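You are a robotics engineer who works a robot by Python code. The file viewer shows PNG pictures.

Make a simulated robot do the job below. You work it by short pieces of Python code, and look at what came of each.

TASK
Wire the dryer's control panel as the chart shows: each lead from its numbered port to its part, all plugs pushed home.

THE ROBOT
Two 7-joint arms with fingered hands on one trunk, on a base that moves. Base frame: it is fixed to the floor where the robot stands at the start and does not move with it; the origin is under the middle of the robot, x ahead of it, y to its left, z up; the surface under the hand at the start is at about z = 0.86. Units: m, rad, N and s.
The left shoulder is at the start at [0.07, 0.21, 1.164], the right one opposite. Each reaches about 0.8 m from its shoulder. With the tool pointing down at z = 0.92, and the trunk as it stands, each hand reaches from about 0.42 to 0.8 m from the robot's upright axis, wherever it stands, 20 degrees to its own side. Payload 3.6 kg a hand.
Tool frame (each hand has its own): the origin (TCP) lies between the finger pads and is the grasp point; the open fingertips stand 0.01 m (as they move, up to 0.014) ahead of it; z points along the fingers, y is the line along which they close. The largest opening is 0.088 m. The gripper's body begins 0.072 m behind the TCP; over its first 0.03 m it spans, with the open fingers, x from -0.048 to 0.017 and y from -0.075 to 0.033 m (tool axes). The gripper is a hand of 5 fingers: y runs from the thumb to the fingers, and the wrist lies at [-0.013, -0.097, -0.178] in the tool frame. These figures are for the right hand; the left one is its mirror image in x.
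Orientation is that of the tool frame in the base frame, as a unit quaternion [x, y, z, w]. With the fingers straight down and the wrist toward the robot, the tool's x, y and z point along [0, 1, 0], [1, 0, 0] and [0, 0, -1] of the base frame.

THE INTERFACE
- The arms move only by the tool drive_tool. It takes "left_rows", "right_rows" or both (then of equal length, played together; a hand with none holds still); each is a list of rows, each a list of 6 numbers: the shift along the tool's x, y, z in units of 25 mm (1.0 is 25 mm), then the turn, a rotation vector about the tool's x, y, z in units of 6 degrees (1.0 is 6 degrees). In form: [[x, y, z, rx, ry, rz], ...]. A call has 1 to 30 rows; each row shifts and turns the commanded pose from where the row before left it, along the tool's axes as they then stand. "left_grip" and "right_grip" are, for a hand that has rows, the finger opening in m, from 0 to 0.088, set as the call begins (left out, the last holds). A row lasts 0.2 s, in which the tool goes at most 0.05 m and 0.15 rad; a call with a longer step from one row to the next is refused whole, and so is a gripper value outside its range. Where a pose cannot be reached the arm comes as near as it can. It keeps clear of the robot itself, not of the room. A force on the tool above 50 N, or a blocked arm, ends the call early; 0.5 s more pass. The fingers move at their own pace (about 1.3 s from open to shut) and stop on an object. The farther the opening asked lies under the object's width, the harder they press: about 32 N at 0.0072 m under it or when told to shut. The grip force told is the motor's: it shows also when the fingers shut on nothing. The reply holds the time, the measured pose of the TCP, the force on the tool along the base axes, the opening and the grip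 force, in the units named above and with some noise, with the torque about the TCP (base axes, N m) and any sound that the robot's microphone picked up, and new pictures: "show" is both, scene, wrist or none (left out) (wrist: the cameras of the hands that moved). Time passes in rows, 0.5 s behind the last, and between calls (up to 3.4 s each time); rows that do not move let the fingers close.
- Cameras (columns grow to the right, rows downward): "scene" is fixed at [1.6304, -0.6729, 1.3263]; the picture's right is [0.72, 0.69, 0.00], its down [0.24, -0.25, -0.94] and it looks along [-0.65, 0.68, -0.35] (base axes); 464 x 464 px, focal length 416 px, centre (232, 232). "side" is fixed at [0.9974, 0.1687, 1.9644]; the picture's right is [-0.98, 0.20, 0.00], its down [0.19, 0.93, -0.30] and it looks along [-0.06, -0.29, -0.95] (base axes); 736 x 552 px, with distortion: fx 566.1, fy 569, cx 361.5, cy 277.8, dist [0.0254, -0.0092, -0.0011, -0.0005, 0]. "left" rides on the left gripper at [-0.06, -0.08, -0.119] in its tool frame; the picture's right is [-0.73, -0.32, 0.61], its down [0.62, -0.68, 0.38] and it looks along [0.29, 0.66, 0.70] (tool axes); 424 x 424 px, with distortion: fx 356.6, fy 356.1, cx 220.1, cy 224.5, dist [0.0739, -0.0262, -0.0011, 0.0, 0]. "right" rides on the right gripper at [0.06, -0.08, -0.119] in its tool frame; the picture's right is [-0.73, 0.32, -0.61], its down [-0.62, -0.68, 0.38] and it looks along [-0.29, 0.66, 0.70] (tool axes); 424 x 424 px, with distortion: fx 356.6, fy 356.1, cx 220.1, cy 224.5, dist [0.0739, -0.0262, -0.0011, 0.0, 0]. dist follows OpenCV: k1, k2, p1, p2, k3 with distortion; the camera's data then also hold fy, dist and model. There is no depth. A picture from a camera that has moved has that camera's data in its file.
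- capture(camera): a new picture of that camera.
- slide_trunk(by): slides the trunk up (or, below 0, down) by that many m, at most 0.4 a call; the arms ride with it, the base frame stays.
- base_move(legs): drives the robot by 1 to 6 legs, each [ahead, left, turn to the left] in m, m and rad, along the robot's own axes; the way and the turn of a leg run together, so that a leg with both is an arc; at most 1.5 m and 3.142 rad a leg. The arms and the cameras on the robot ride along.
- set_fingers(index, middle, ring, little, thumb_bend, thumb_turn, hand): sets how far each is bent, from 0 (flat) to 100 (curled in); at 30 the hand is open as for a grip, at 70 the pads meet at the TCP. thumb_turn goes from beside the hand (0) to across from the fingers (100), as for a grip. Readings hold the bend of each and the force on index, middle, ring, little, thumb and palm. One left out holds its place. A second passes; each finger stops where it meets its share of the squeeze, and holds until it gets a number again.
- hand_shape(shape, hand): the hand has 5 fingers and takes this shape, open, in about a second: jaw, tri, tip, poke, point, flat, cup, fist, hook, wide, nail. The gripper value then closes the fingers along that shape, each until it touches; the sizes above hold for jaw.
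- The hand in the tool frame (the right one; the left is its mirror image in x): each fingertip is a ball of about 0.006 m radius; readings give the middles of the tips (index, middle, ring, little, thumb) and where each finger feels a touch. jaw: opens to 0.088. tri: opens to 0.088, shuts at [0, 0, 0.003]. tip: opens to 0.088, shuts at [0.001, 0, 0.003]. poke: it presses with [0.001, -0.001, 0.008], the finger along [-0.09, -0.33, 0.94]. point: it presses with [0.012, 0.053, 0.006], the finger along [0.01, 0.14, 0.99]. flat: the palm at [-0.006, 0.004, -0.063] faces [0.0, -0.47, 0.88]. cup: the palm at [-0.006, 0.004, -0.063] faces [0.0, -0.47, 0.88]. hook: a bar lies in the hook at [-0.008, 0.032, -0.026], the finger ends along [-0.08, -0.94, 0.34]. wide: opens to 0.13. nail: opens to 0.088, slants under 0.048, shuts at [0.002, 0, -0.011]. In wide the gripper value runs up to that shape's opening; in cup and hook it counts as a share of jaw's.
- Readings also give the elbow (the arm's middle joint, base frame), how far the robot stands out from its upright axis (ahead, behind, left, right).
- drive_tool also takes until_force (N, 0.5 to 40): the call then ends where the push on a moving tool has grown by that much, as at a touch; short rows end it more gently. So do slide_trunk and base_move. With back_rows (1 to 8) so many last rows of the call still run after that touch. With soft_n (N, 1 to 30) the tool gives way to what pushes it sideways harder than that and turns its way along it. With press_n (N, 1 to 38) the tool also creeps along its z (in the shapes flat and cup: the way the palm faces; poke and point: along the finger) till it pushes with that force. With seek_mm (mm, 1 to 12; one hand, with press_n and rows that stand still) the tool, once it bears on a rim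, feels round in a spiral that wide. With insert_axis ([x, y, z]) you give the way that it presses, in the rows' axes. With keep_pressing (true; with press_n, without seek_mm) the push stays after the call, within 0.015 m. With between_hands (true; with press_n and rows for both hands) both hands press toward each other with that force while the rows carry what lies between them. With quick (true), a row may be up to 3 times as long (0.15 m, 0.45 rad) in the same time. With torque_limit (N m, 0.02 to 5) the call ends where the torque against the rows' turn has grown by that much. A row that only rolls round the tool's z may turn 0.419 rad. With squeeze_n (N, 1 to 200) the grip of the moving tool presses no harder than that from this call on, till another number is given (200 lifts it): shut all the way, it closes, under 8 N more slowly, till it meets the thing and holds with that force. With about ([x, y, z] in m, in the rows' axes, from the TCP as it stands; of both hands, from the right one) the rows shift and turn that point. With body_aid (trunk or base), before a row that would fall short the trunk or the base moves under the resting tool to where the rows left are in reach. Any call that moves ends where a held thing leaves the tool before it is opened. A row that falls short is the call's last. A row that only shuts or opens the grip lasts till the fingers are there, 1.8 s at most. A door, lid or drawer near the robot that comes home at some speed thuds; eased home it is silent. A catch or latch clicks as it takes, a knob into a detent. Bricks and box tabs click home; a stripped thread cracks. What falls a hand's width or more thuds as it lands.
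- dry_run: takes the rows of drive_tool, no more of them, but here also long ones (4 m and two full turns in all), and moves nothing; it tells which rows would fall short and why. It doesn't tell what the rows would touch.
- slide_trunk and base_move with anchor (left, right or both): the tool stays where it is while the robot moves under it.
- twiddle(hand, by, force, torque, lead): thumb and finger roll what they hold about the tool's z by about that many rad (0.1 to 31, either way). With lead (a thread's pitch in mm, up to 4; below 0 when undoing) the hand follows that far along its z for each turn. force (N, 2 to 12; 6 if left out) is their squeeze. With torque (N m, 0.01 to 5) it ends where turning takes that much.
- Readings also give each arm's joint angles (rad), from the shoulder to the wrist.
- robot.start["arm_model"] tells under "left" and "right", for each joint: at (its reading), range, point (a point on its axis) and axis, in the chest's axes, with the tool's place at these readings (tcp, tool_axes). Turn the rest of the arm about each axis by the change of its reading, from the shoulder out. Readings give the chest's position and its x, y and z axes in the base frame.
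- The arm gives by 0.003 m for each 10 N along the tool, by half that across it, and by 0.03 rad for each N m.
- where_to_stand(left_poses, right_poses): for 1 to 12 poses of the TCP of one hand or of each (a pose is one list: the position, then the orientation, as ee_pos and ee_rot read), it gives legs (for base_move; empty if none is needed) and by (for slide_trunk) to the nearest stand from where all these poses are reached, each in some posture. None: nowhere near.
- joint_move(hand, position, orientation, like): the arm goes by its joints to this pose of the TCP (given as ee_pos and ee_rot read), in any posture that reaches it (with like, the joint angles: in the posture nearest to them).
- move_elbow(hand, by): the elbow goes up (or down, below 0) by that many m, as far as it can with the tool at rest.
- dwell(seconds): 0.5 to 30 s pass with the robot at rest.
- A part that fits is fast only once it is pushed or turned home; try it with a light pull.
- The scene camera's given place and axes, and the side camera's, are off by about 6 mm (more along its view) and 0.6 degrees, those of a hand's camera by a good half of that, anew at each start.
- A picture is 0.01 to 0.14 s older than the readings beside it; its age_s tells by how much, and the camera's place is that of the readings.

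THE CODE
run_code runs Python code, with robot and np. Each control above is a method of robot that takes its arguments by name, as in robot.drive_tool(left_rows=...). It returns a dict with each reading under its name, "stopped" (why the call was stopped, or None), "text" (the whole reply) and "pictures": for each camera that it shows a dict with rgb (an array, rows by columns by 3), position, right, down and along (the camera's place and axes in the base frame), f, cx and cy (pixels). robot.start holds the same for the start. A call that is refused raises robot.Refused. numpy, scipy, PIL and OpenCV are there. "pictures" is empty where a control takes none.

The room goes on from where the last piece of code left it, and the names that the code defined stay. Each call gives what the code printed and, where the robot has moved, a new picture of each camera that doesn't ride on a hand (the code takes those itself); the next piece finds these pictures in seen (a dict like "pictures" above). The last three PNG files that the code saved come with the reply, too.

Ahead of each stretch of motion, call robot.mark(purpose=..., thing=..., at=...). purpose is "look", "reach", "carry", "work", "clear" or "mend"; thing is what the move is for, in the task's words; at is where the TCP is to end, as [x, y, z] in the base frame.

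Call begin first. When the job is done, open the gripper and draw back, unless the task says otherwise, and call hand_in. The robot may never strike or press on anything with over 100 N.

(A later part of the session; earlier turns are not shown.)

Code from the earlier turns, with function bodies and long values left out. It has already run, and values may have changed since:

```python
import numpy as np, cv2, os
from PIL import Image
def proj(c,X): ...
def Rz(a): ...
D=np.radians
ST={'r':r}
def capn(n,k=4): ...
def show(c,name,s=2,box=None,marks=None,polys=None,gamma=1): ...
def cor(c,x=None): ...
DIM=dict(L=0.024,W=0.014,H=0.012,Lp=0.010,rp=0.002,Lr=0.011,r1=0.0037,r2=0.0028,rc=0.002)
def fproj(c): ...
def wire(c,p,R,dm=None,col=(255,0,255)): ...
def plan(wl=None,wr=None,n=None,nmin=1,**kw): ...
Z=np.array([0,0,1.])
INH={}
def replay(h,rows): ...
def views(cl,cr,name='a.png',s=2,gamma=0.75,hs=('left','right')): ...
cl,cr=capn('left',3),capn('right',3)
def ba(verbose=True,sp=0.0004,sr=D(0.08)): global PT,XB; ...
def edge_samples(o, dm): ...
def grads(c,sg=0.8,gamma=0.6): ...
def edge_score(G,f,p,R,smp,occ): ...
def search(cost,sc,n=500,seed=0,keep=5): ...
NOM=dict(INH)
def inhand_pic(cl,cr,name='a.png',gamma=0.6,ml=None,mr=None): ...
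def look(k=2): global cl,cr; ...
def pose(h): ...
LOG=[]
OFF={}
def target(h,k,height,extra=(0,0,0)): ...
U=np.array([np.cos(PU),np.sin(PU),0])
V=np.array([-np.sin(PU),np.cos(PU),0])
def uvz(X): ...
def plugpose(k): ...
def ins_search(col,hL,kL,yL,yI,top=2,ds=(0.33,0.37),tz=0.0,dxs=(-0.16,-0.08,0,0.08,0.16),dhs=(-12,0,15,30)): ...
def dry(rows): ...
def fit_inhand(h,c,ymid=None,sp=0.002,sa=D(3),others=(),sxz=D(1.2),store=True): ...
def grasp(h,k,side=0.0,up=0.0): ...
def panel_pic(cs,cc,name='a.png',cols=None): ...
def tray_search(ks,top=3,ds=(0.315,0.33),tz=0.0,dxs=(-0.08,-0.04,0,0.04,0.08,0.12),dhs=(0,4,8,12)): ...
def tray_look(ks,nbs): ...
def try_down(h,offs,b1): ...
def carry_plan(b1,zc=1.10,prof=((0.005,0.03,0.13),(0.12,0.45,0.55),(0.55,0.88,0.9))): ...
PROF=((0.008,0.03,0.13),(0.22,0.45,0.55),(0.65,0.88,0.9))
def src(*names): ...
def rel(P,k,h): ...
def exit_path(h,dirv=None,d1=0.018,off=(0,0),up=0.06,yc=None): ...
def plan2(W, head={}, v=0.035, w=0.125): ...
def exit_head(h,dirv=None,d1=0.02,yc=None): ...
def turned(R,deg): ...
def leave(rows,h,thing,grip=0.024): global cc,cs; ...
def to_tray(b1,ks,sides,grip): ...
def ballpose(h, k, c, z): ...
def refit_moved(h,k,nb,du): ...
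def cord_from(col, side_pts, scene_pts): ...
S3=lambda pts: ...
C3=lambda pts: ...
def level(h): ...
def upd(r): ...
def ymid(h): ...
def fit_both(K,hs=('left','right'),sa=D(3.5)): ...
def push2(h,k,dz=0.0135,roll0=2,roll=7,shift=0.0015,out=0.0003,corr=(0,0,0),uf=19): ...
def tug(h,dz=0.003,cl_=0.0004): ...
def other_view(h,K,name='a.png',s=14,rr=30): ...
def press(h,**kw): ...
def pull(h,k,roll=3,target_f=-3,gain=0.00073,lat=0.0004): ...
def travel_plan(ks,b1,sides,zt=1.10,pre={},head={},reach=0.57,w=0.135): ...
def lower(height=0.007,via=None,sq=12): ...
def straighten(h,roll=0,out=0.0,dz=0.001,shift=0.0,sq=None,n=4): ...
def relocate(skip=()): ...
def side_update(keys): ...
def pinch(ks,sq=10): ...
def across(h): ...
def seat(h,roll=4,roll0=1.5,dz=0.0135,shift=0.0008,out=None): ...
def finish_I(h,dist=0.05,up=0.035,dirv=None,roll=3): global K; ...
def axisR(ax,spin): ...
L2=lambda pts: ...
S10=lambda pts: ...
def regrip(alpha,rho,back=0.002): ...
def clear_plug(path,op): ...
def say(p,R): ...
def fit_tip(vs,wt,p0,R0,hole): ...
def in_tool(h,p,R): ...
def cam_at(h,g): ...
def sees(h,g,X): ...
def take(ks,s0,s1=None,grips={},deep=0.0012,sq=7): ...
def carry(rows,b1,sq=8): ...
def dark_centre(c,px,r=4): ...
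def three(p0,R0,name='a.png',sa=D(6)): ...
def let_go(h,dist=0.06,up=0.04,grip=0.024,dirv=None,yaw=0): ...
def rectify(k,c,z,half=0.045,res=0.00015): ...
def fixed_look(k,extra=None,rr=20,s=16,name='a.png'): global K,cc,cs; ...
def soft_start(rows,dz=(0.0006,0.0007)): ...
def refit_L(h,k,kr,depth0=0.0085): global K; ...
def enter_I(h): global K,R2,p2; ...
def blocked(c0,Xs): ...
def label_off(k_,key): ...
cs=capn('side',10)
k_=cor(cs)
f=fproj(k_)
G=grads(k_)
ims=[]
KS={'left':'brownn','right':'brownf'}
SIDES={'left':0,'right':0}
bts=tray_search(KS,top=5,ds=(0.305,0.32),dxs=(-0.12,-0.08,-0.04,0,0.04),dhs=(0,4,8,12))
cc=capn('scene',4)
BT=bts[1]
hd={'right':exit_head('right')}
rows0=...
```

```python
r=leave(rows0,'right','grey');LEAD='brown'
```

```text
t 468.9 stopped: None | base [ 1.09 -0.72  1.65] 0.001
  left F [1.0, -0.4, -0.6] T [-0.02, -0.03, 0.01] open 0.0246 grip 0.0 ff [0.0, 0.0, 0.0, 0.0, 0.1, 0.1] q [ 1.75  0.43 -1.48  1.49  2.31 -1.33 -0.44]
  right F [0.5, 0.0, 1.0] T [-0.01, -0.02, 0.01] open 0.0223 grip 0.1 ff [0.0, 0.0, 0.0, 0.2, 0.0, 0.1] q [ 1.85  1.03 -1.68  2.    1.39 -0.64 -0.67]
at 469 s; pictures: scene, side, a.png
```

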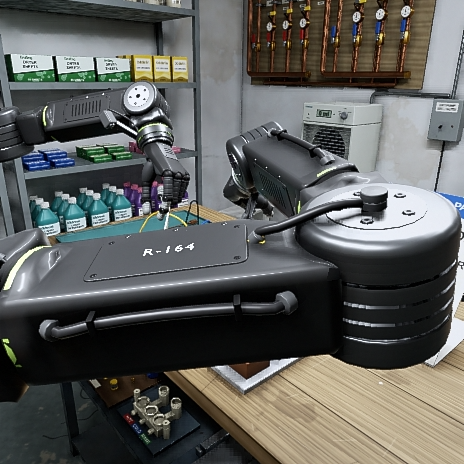

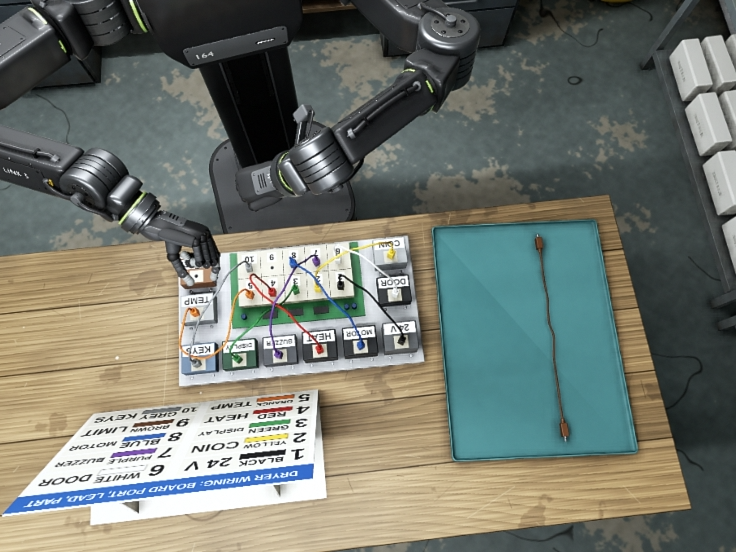

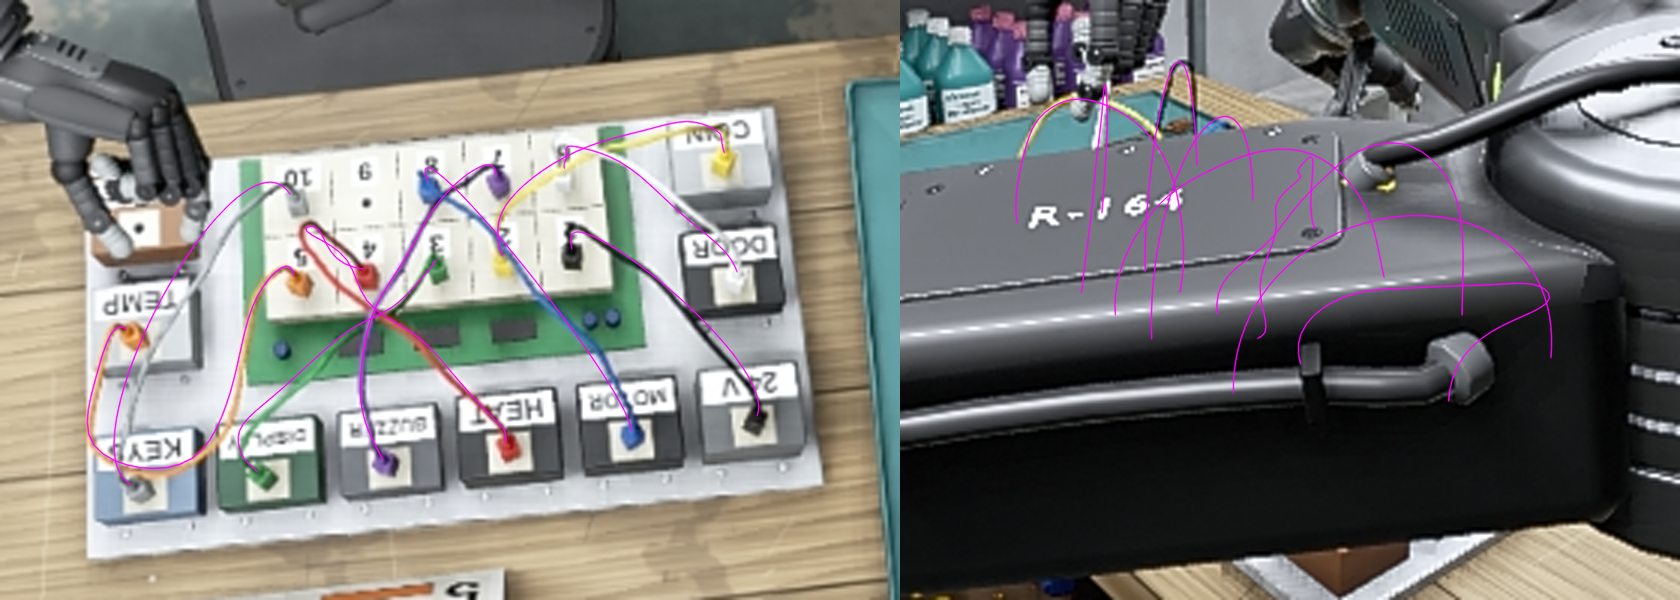

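```python
to_tray(BT,KS,SIDES,{'left':0.020,'right':0.020});look(6);tray_look(KS,[])
cs=capn('side',4);cc=capn('scene',4);panel_pic(cs,cc,name='b.png')
```

```text
t 473.0 stopped: None | base [ 0.451 -0.549  1.476] 0.001
  left F [0.6, -0.1, -0.1] T [0.0, 0.03, 0.03] open 0.0246 grip 0.1 ff [0.0, 0.1, 0.0, 0.0, 0.0, 0.0] q [ 1.75  0.43 -1.48  1.49  2.31 -1.33 -0.44]
  right F [-0.6, 0.9, -0.9] T [0.0, 0.0, -0.01] open 0.0223 grip 0.0 ff [0.0, 0.1, 0.1, 0.1, 0.0, 0.1] q [ 1.85  1.03 -1.68  2.    1.39 -0.64 -0.67]
left: ik 0 static 22 table/thumb@9
right: ik 0 static 21 table/index@9 
hands 59@1
t 476.2 stopped: None | base [ 0.451 -0.549  1.476] 0.003
  left F [0.8, 0.3, 0.5] T [0.01, -0.02, 0.01] open 0.0206 grip 0.0 ff [0.1, 0.0, 0.1, 0.1, 0.0, 0.0] q [ 1.35  0.22 -1.68  1.24  2.36 -1.21 -0.63]
  right F [-0.5, 0.2, -0.1] T [0.03, 0.03, -0.09] open 0.0196 grip 0.0 ff [0.0, 0.0, 0.0, 0.0, 0.0, 0.0] q [ 1.26  0.35 -1.43  0.8   1.9  -0.43 -1.76]
left err mm [-0.8  1.7  1.5] deg [ 0.06 -0.17  0.19] read-cam [-0.3 -0.2  0.3] elbow [0.2382, -0.1609, 1.0973]
right err mm [ 0.2  0.4 -0.5] deg [-0.04  0.02 -0.01] read-cam [ 0.2  1.  -0.5] elbow [0.7706, -0.2221, 1.0798]
left brownn seen at mm [0.9 0.6 0.1] yaw -0.3 score 249
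left offset [0.8 0.6 0.2]
right brownf seen at mm [ 0.9 -0.9  0. ] yaw -0.2 score 379
right offset [ 0.6 -0.1 -0.3]
at 476 s; pictures: scene, side, a.png, b.png
```

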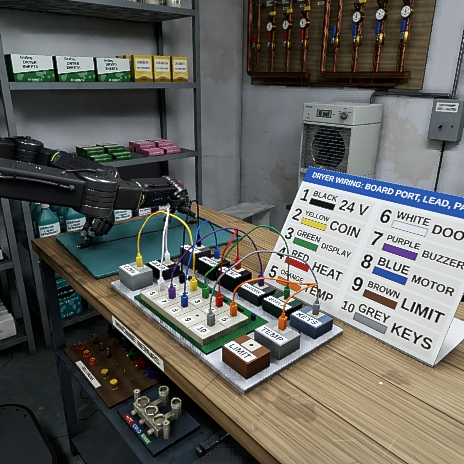

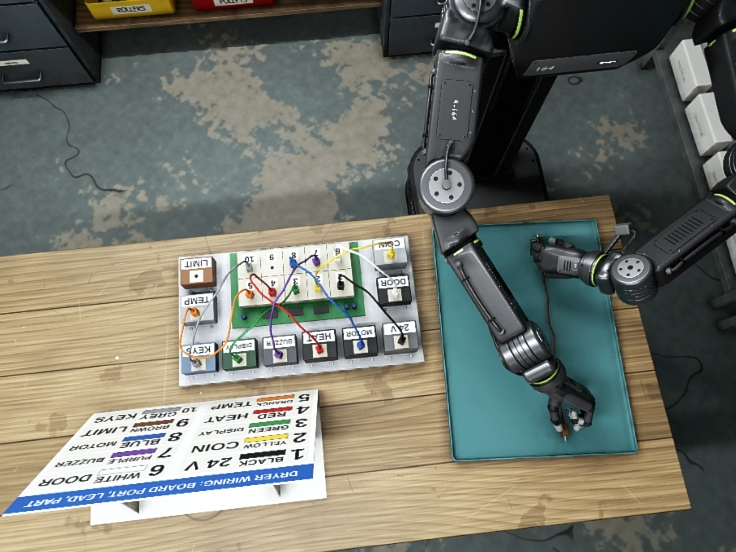

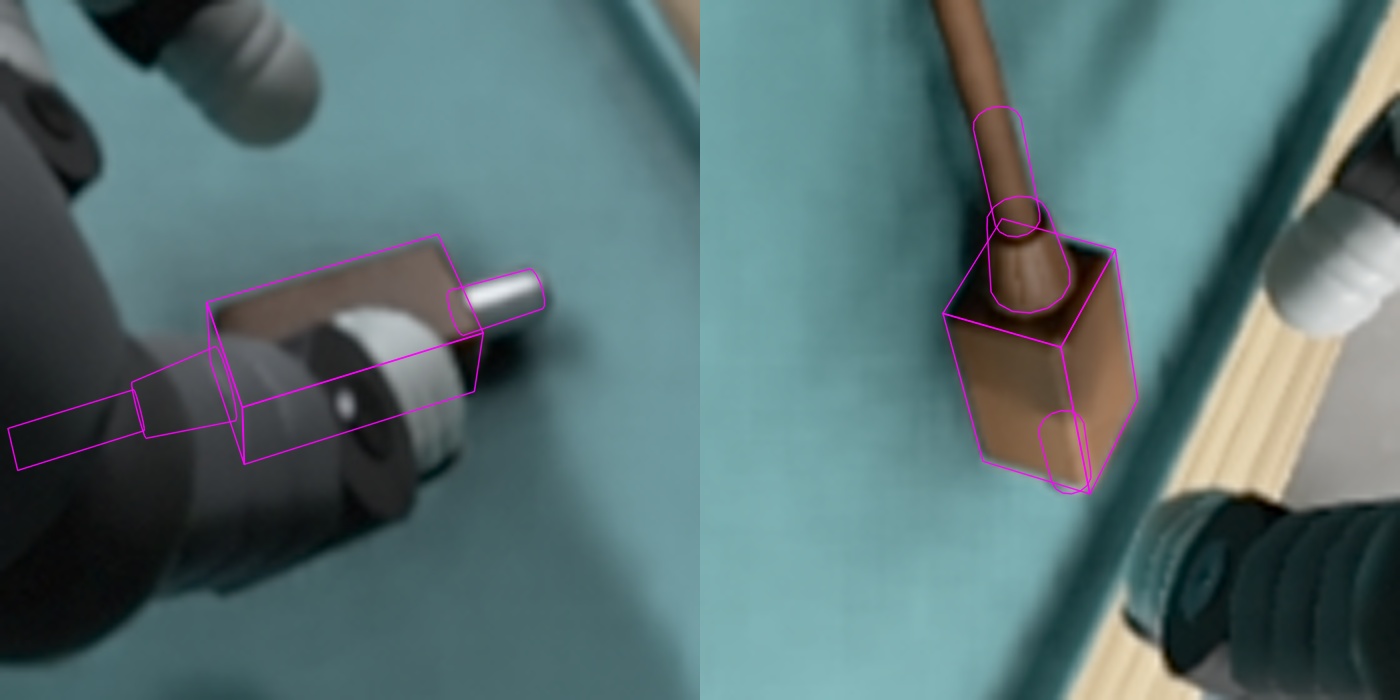

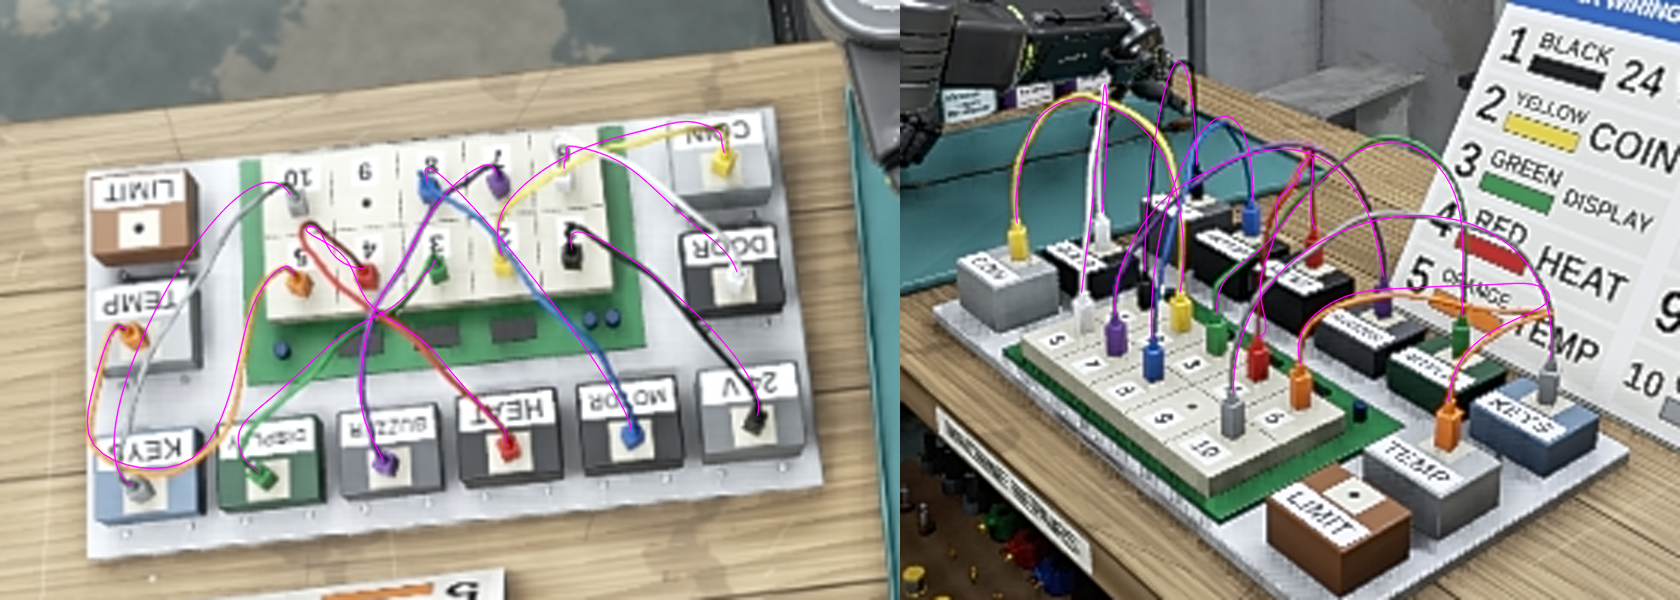

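```python
ok=take(KS,SIDES);print(ok)
```

```text
t 478.6 stopped: stopped in row 6 (left hand): the force on the tool changed by as much as was asked; the commanded pose now lies on the row's line, as far along as the tool got | base [ 0.451 -0.549  1.476] 0.003
  left F [0.5, 0.6, 4.6] T [0.0, 0.05, -0.01] open 0.0184 grip 0.1 ff [0.4, 0.1, 0.0, 0.1, 2.7, 0.0] q [ 1.3   0.2  -1.69  1.2   2.33 -1.2  -0.66]
  right F [-1.2, 0.1, -0.6] T [0.02, 0.01, -0.01] open 0.0196 grip 0.0 ff [0.0, 0.0, 0.1, 0.1, 0.0, 0.0] q [ 1.21  0.31 -1.37  0.73  1.92 -0.44 -1.86]
   > left_touch: [-, -, -, -, [0.0035, -0.0178, 0.0095]]
   > stopped in row 6 (left hand): the force on the tool changed by as much as was asked; the commanded pose now lies on the row's line, as far along as the tool got
above grasp mm {'left': np.float64(-0.6), 'right': np.float64(1.7)}
False
at 479 s; pictures: scene, side, a.png
```

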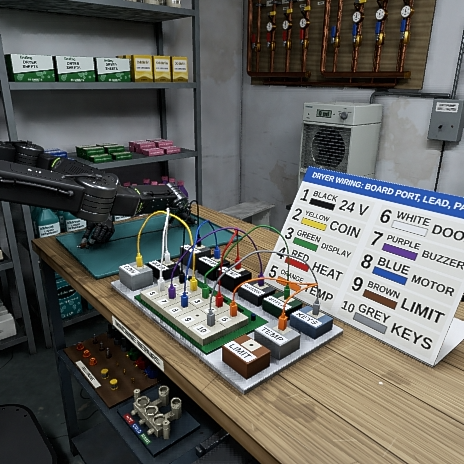

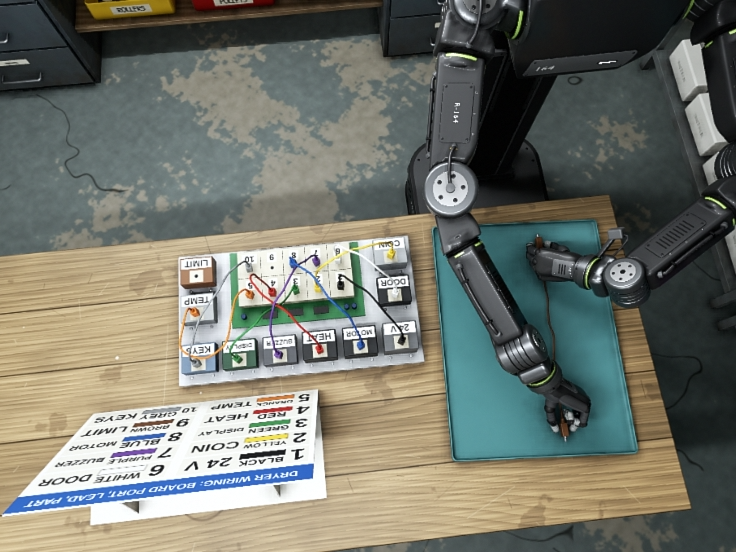

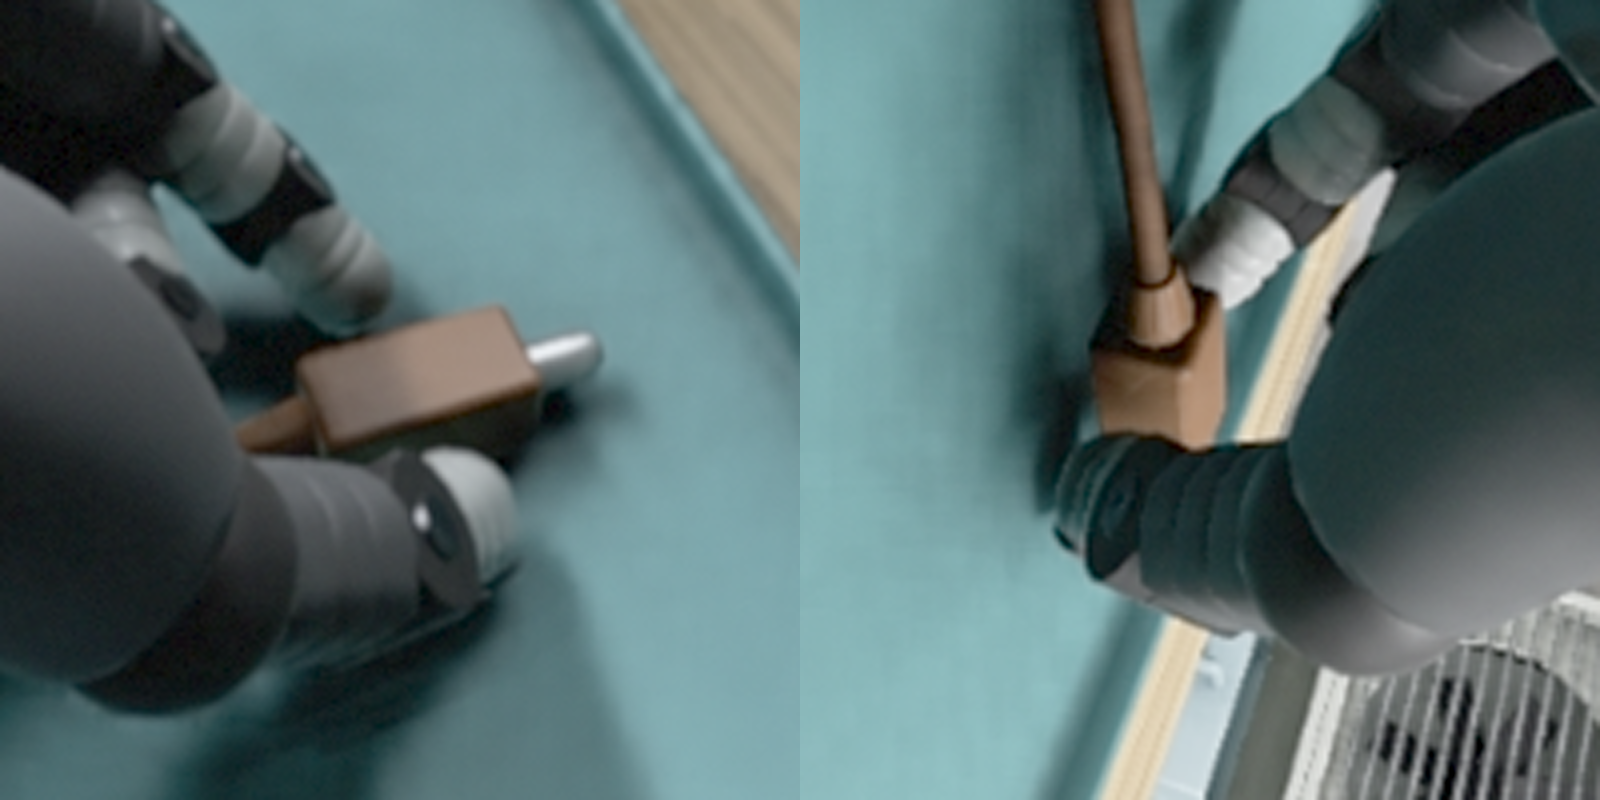

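```python
look(6);tray_look(KS,[])
for h,k in KS.items():
    p,R=pose(h);c,Rp=plugpose(k)
    print(h,[np.round((p+OFF[h]+R@np.array(ST['r'][h+'_fingertips'][i])-np.r_[c[:2],0.8692])@Rp*1000,1) for i in (0,4)],(grasp(h,k)[0]-OFF[h]-p)*1000)
```

```text
left brownn seen at mm [-0.5 -0.3 -0.1] yaw -0.6 score 338
left offset [-0.4 -0.3 -0.1]
right brownf seen at mm [0.1 0.4 0.9] yaw 0.9 score 270
right offset [0.2 0.3 0.9]
left [array([-3.5, 16.8,  2. ]), array([ -3.8, -14.7,   1.9])] [-0.8688  0.0153  0.3144]
right [array([-1.5, 17.1,  1.4]), array([ -3.5, -15.5,   2.7])] [ 0.8999 -0.9948 -0.4716]
at 479 s; pictures: a.png
```

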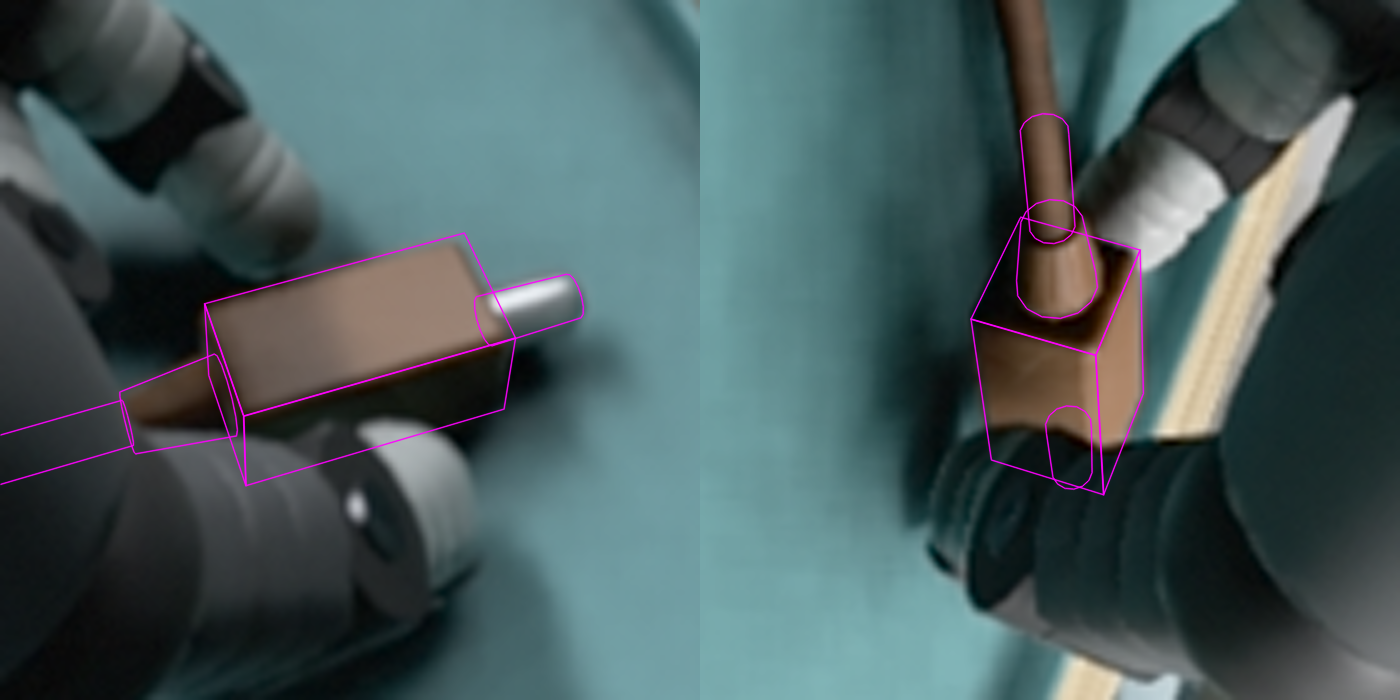

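```python
pinch(KS,7);look(4);inhand_pic(cl,cr,gamma=0.55);[across(h) for h in KS]
SOCK={'left':'9','right':'LIMIT'}
for yL in (15,20,28):
    YAW={'left':D(90),'right':D(yL)}
    bs=ins_search('brown','right','LIMIT',yL,90,top=2,ds=(0.39,0.42,0.45),dxs=(-0.2,-0.16,-0.12,-0.08,-0.04),dhs=(0,6,12,18))
    try_down('right',[(0,0)],bs[0])
try_down('left',[(0,0),(0,-0.01),(0,-0.02)],bs[0])
```

```text
t 480.0 stopped: None | base [ 0.451 -0.549  1.476] 0.003
  left F [-0.1, 0.5, 1.4] T [0.02, 0.04, 0.02] open 0.0069 grip 6.8 ff [6.9, 0.1, 0.0, 0.1, 9.0, 0.0] q [ 1.3   0.2  -1.69  1.2   2.33 -1.2  -0.66]
  right F [0.4, 0.6, -0.4] T [0.03, 0.0, 0.0] open 0.0077 grip 7.4 ff [6.7, 0.1, 0.0, 0.0, 6.6, 0.1] q [ 1.21  0.31 -1.37  0.73  1.92 -0.44 -1.86]
   > left_mean force: [-0.51, 0.64, 2.91]
   > left_touch: [[-0.0014, 0.0074, 0.0034], -, -, -, [-0.0001, -0.0074, 0.0048]]
   > right_mean force: [0.18, -0.09, 0.0]
   > right_touch: [[0.0008, 0.0057, 0.0029], -, -, -, [0.0001, -0.0071, 0.0017]]
left contacts: index lower than thumb by -1.9 mm; heights over mat [7.3 5.3]
left index-thumb: along pin -0.8 across -0.4 gap 19.7
left dx mm [-0.7  0.2 -1. ] rot [ 0.4  0.6 -0. ] score 261 mid [-2.5  0.1  5.9] tip [-17.9   0.   19.1] tilt -49.4
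right contacts: index lower than thumb by 1.3 mm; heights over mat [7.8 9.1]
right index-thumb: along pin -0.2 across -1.4 gap 19.9
left tips from plug middle: along [-3.1 -2.2] across [1.2 1.7]
right tips from plug middle: along [-4.  -3.8] across [-0.   1.4]
rL LIMIT 15, lI 9 90: n57 mg 0.41 d0.45 dx-0.12 dh0 [ 1.012 -0.755  1.475] hands 103 st 18TEMP 23plate | L  | I 
rL LIMIT 15, lI 9 90: n57 mg 0.47 d0.45 dx-0.08 dh0 [ 1.052 -0.759  1.475] hands 103 st 18TEMP 23plate | L  | I 
right off (0, 0) ik 0 static 31TEMP
rL LIMIT 20, lI 9 90: n59 mg 0.41 d0.45 dx-0.12 dh0 [ 1.012 -0.755  1.475] hands 103 st 17TEMP 23plate | L  | I 
rL LIMIT 20, lI 9 90: n59 mg 0.47 d0.45 dx-0.08 dh0 [ 1.052 -0.759  1.475] hands 103 st 17TEMP 23plate | L  | I 
right off (0, 0) ik 0 static 31TEMP
rL LIMIT 28, lI 9 90: n58 mg 0.41 d0.45 dx-0.12 dh0 [ 1.012 -0.755  1.475] hands 101 st 14TEMP 23plate | L  | I 
rL LIMIT 28, lI 9 90: n58 mg 0.47 d0.45 dx-0.08 dh0 [ 1.052 -0.759  1.475] hands 101 st 14TEMP 23plate | L  | I 
right off (0, 0) ik 0 static 31TEMP
left off (0, 0) ik 0 static 26plate
left off (0, -0.01) ik 0 static 26plate
left off (0, -0.02) ik 0 static 26plate
at 480 s; pictures: scene, side, a.png
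```

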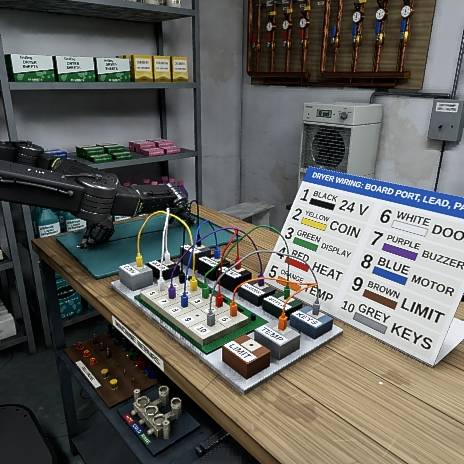

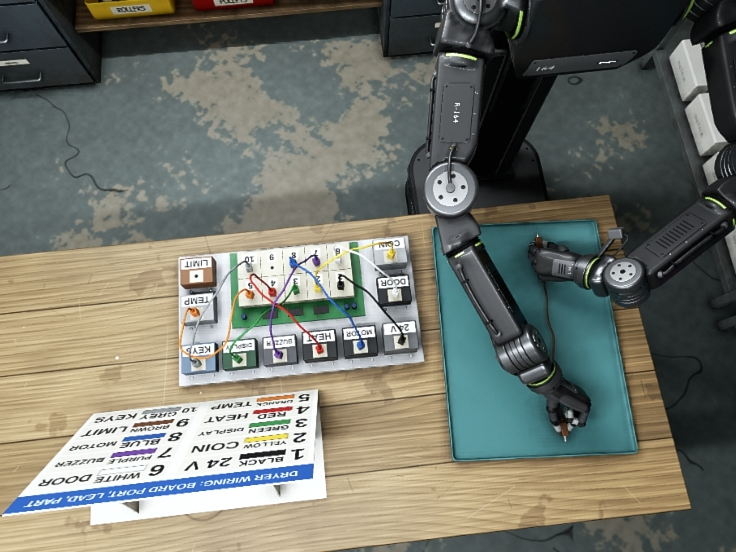

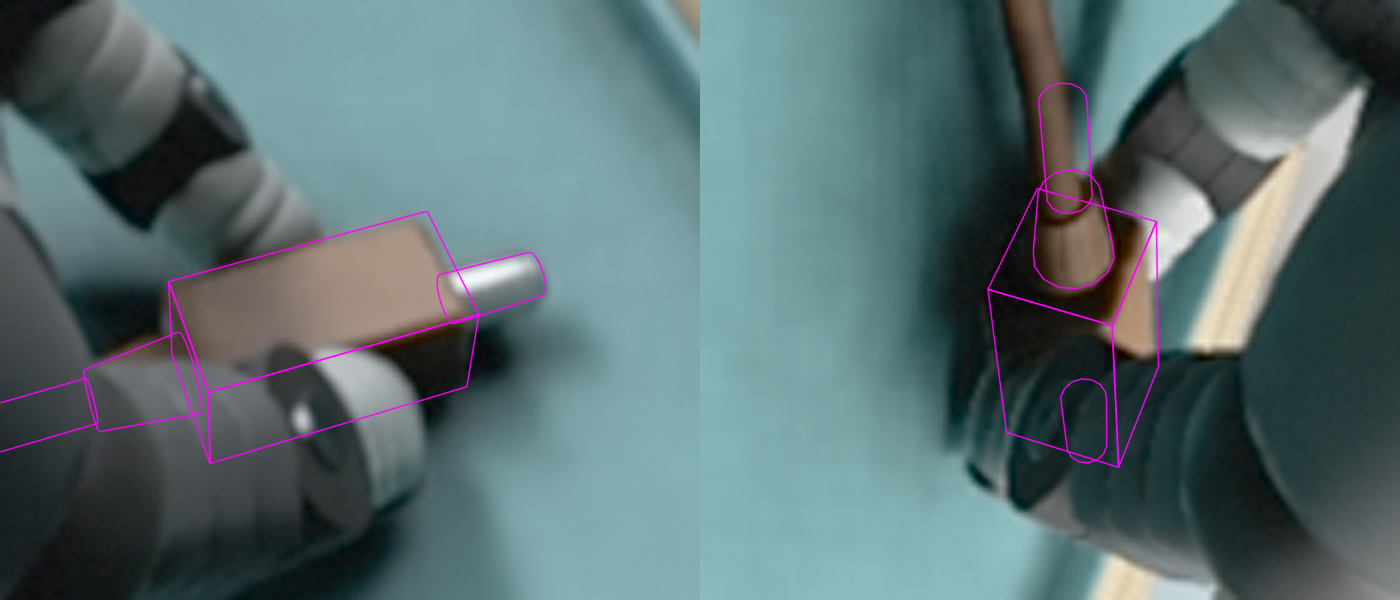

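```python
fit_inhand('right',cr,ymid=ymid('right'),sa=D(1.5));across('right');NOM['right']=INH['right'];inhand_pic(cl,cr,gamma=0.45)
YAW={'left':D(90),'right':D(20)};B1=bs[0];OFFS={'left':(0,-0.006),'right':(0.0,0.0)}
rows,ok=carry_plan(B1,zc=1.115,prof=PROF);print(ok,len(rows['left_rows']))
```

```text
right dx mm [0.5 0.1 0.3] rot [ 0.2  0.6 -0.1] score 243 mid [-0.4 -1.1  6.6] tip [-13.3  -1.1  22.3] tilt -39.4
right tips from plug middle: along [-3.9 -3.7] across [0.5 2. ]
-- lift
left: ik 0 static 45 table/thumb@2
right: ik 0 static 49 table/thumb@2 
hands 109@5
cord [0.327 0.313 0.292 0.273 0.251 0.217 0.187 0.163 0.14  0.147] angle [ 1.  8. 20. 31. 42. 54. 65. 76. 86. 90.]
-- drive [-0.152 -0.578 -0.001] least edge distance 0.298
left: ik 0 static 195 COIN/thumb@9
right: ik 0 static 189 24V/index@4 
hands 109@13
-- down
left: ik 0 static 28 plate/index@12
right: ik 0 static 17 TEMP/curl@12 
hands 106@12
dry 20 rows: every row is in reach
True 19
at 480 s; pictures: scene, side, a.png
```

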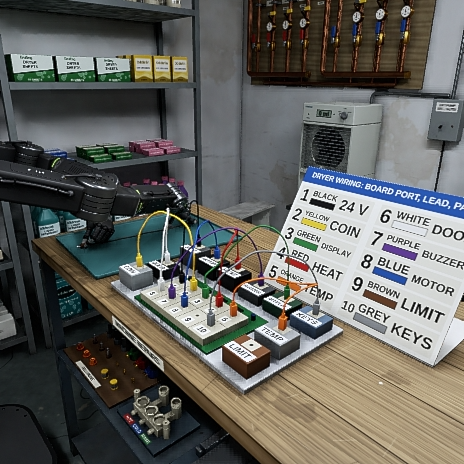

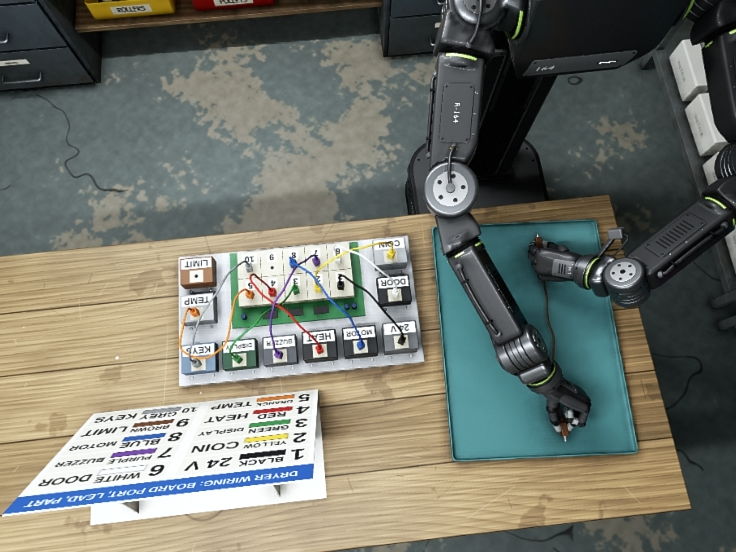

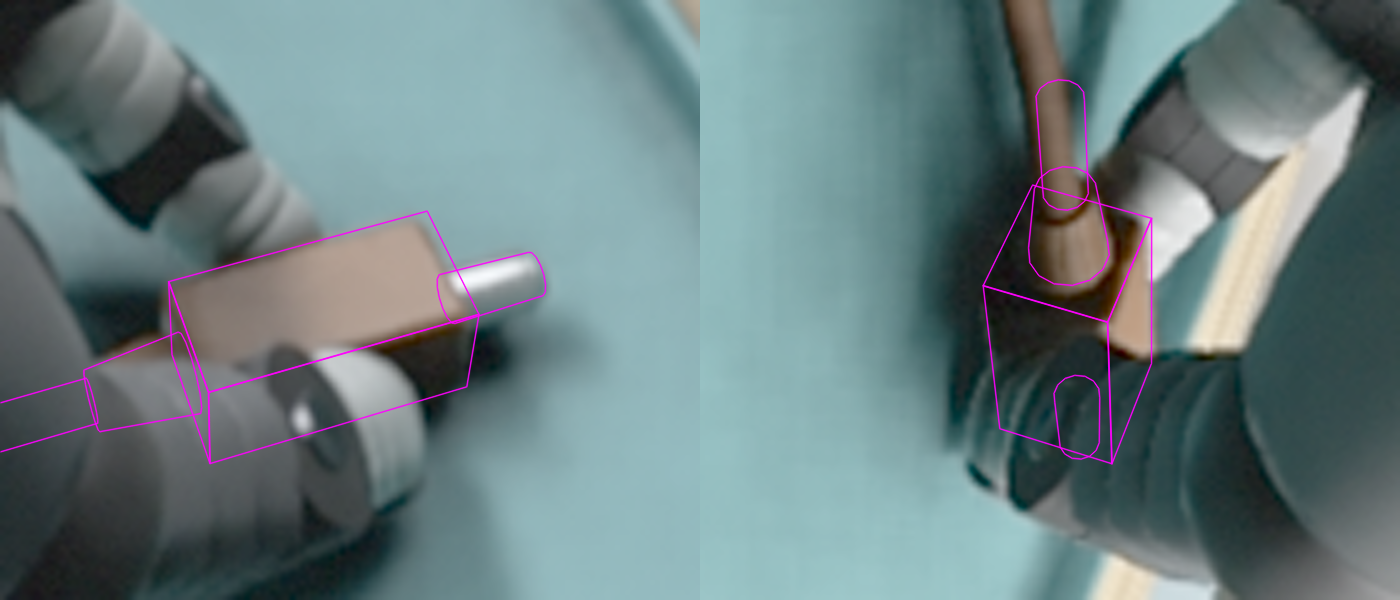

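```python
K=carry(soft_start(rows),B1)
```

```text
t 485.5 stopped: None | base [ 0.452 -0.55   1.476] 0.004
  left F [0.2, -0.9, 0.4] T [-0.01, -0.01, 0.0] open 0.0075 grip 3.6 ff [3.9, 0.0, 0.0, 0.0, 4.1, 0.1] q [ 1.98  0.52 -1.8   1.96  1.06 -0.67 -0.06]
  right F [0.0, 0.9, 0.7] T [0.0, 0.02, 0.0] open 0.0066 grip 8.4 ff [7.4, 0.0, 0.0, 0.0, 7.4, 0.0] q [ 1.79  1.04 -1.63  1.6   2.17 -0.9   0.3 ]
   > left_touch: [[-0.0007, 0.0053, 0.0025], -, -, -, [-0.0013, -0.0065, 0.0024]]
   > right_touch: [[0.0013, 0.0052, 0.0037], -, -, -, [-0.0001, -0.0065, 0.0016]]
left index-thumb: along pin -0.9 across -0.4 gap 19.7
right index-thumb: along pin 2.1 across -1.9 gap 19.9
t 489.0 stopped: None | base [ 0.992 -0.748  1.48 ] 0.004
  left F [-0.3, 0.6, 0.6] T [0.01, -0.02, -0.02] open 0.0075 grip 4.3 ff [3.8, 0.0, 0.1, 0.1, 4.0, 0.0] q [ 1.98  0.52 -1.8   1.95  1.06 -0.67 -0.06]
  right F [1.0, -0.3, -0.2] T [0.01, 0.04, -0.01] open 0.0076 grip 8.2 ff [7.2, 0.0, 0.0, 0.1, 7.3, 0.0] q [ 1.78  1.04 -1.63  1.6   2.17 -0.9   0.31]
   > left_touch: [[-0.0011, 0.0058, 0.0031], -, -, -, [-0.0004, -0.0058, 0.0033]]
   > right_touch: [[0.0011, 0.0052, 0.0033], -, -, -, [-0.0001, -0.0069, 0.0013]]
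left index-thumb: along pin -0.9 across -0.4 gap 19.7
right index-thumb: along pin 1.5 across -1.5 gap 19.4
212 left LIMIT:[2.4 0.1] q0.89
213 right 9:[-1.3  0.6] q0.92
left true-minus-assumed TCP mm [0.8 0.1 1.1] res 0.2
right true-minus-assumed TCP mm [0.4 0.8 0. ] res 0.2
1 view left dx mm [ 0.7  0.  -0.5] rot [-0.4 -1.9 -0.1] score 455 mid [-1.9 -0.1  5.4] tip [-17.7  -0.1  18.1] tilt -51.3
2 views right dx mm [0.1 0.3 0. ] rot [0.  1.5 0.4] score 501 mid [-0.3 -0.6  6.6] tip [-12.7  -0.8  22.7] tilt -37.9
left tips from plug middle: along [-2.2 -1.4] across [1.2 1.6]
right tips from plug middle: along [-2.7 -4.1] across [1.2 2.7]
at 489 s; pictures: scene, side, a.png
```

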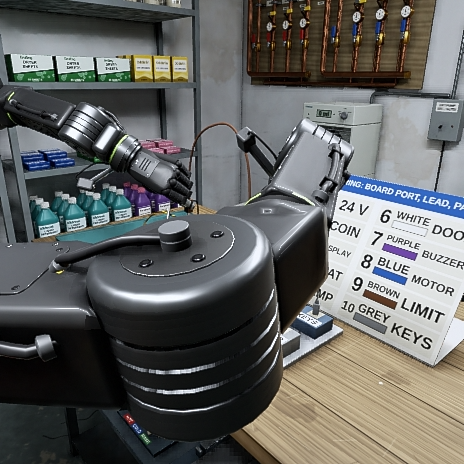

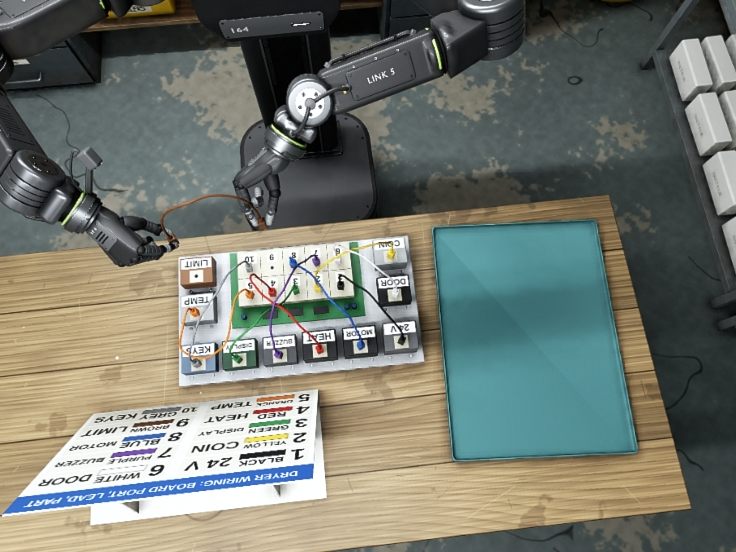

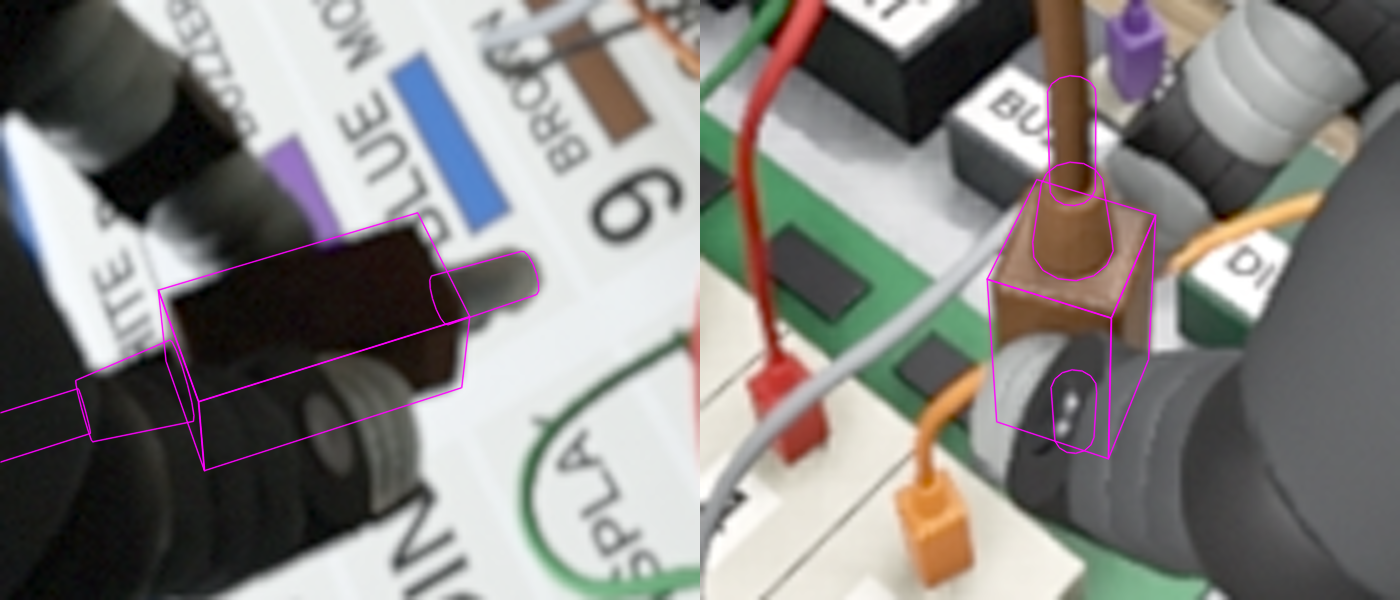

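```python
via={h:[(target(h,SOCK[h],0.007)[0]+U*OFFS[h][0]+V*OFFS[h][1]+Z*0.03,target(h,SOCK[h],0.007)[1])] for h in INH}
x=dry(plan(*[via[h]+[target(h,SOCK[h],-0.012)] for h in('left','right')],v=0.04,w=0.14,ease=False))
if 'every row is in reach' in x['text']:
    K=lower(via=via,sq=8);[across(h) for h in INH];views(cl,cr,'c.png')
```

```text
dry 6 rows: every row is in reach
left: ik 0 static 43 plate/index@8
right: ik 0 static 34 TEMP/index@8 
hands 106@8
t 491.6 stopped: None | base [ 0.995 -0.75   1.48 ] 0.002
  left F [-0.8, 0.0, 0.2] T [0.01, -0.01, 0.02] open 0.0075 grip 3.5 ff [3.8, 0.1, 0.0, 0.0, 3.9, 0.0] q [ 1.46  0.45 -1.83  1.88  0.32 -0.68  0.21]
  right F [-0.4, 0.3, -0.4] T [-0.03, 0.01, -0.02] open 0.0076 grip 7.9 ff [7.2, 0.1, 0.0, 0.0, 7.3, 0.1] q [ 1.43  1.08 -1.68  1.6   2.18 -0.62 -0.  ]
   > left_touch: [[-0.001, 0.0058, 0.0036], -, -, -, [-0.0011, -0.0066, 0.0026]]
   > right_touch: [[0.0007, 0.005, 0.0033], -, -, -, [-0.0001, -0.007, 0.0018]]
left index-thumb: along pin -0.8 across -0.4 gap 19.7
right index-thumb: along pin 1.4 across -1.4 gap 19.4
214 left 9:[3.4 1. ] q0.81
215 right 9:[ 2. -1.] q0.76
left true-minus-assumed TCP mm [ 0.9 -0.2  1.2] res 0.1
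right true-minus-assumed TCP mm [-0.4 -1.1 -0.1] res 0.1
2 views left dx mm [-0.3 -0.2 -0.1] rot [-0.6  0.5  0.4] score 620 mid [-2.2 -0.4  5.2] tip [-17.9  -0.4  18.1] tilt -50.8
2 views right dx mm [0.2 0.3 0.4] rot [1.2 0.5 0.4] score 579 mid [-0.1 -0.9  7. ] tip [-12.4  -1.4  23.2] tilt -37.4
left 9 tip-hole mm [0.5 0.  6.1] axis [ 0.005  0.007 -1.   ]
right LIMIT tip-hole mm [-0.5 -1.6  6.7] axis [-0.008 -0.021 -1.   ]
left tips from plug middle: along [-2.4 -1.6] across [0.9 1.3]
right tips from plug middle: along [-3.1 -4.1] across [1.6 3. ]
at 492 s; pictures: scene, side, a.png, c.png
```

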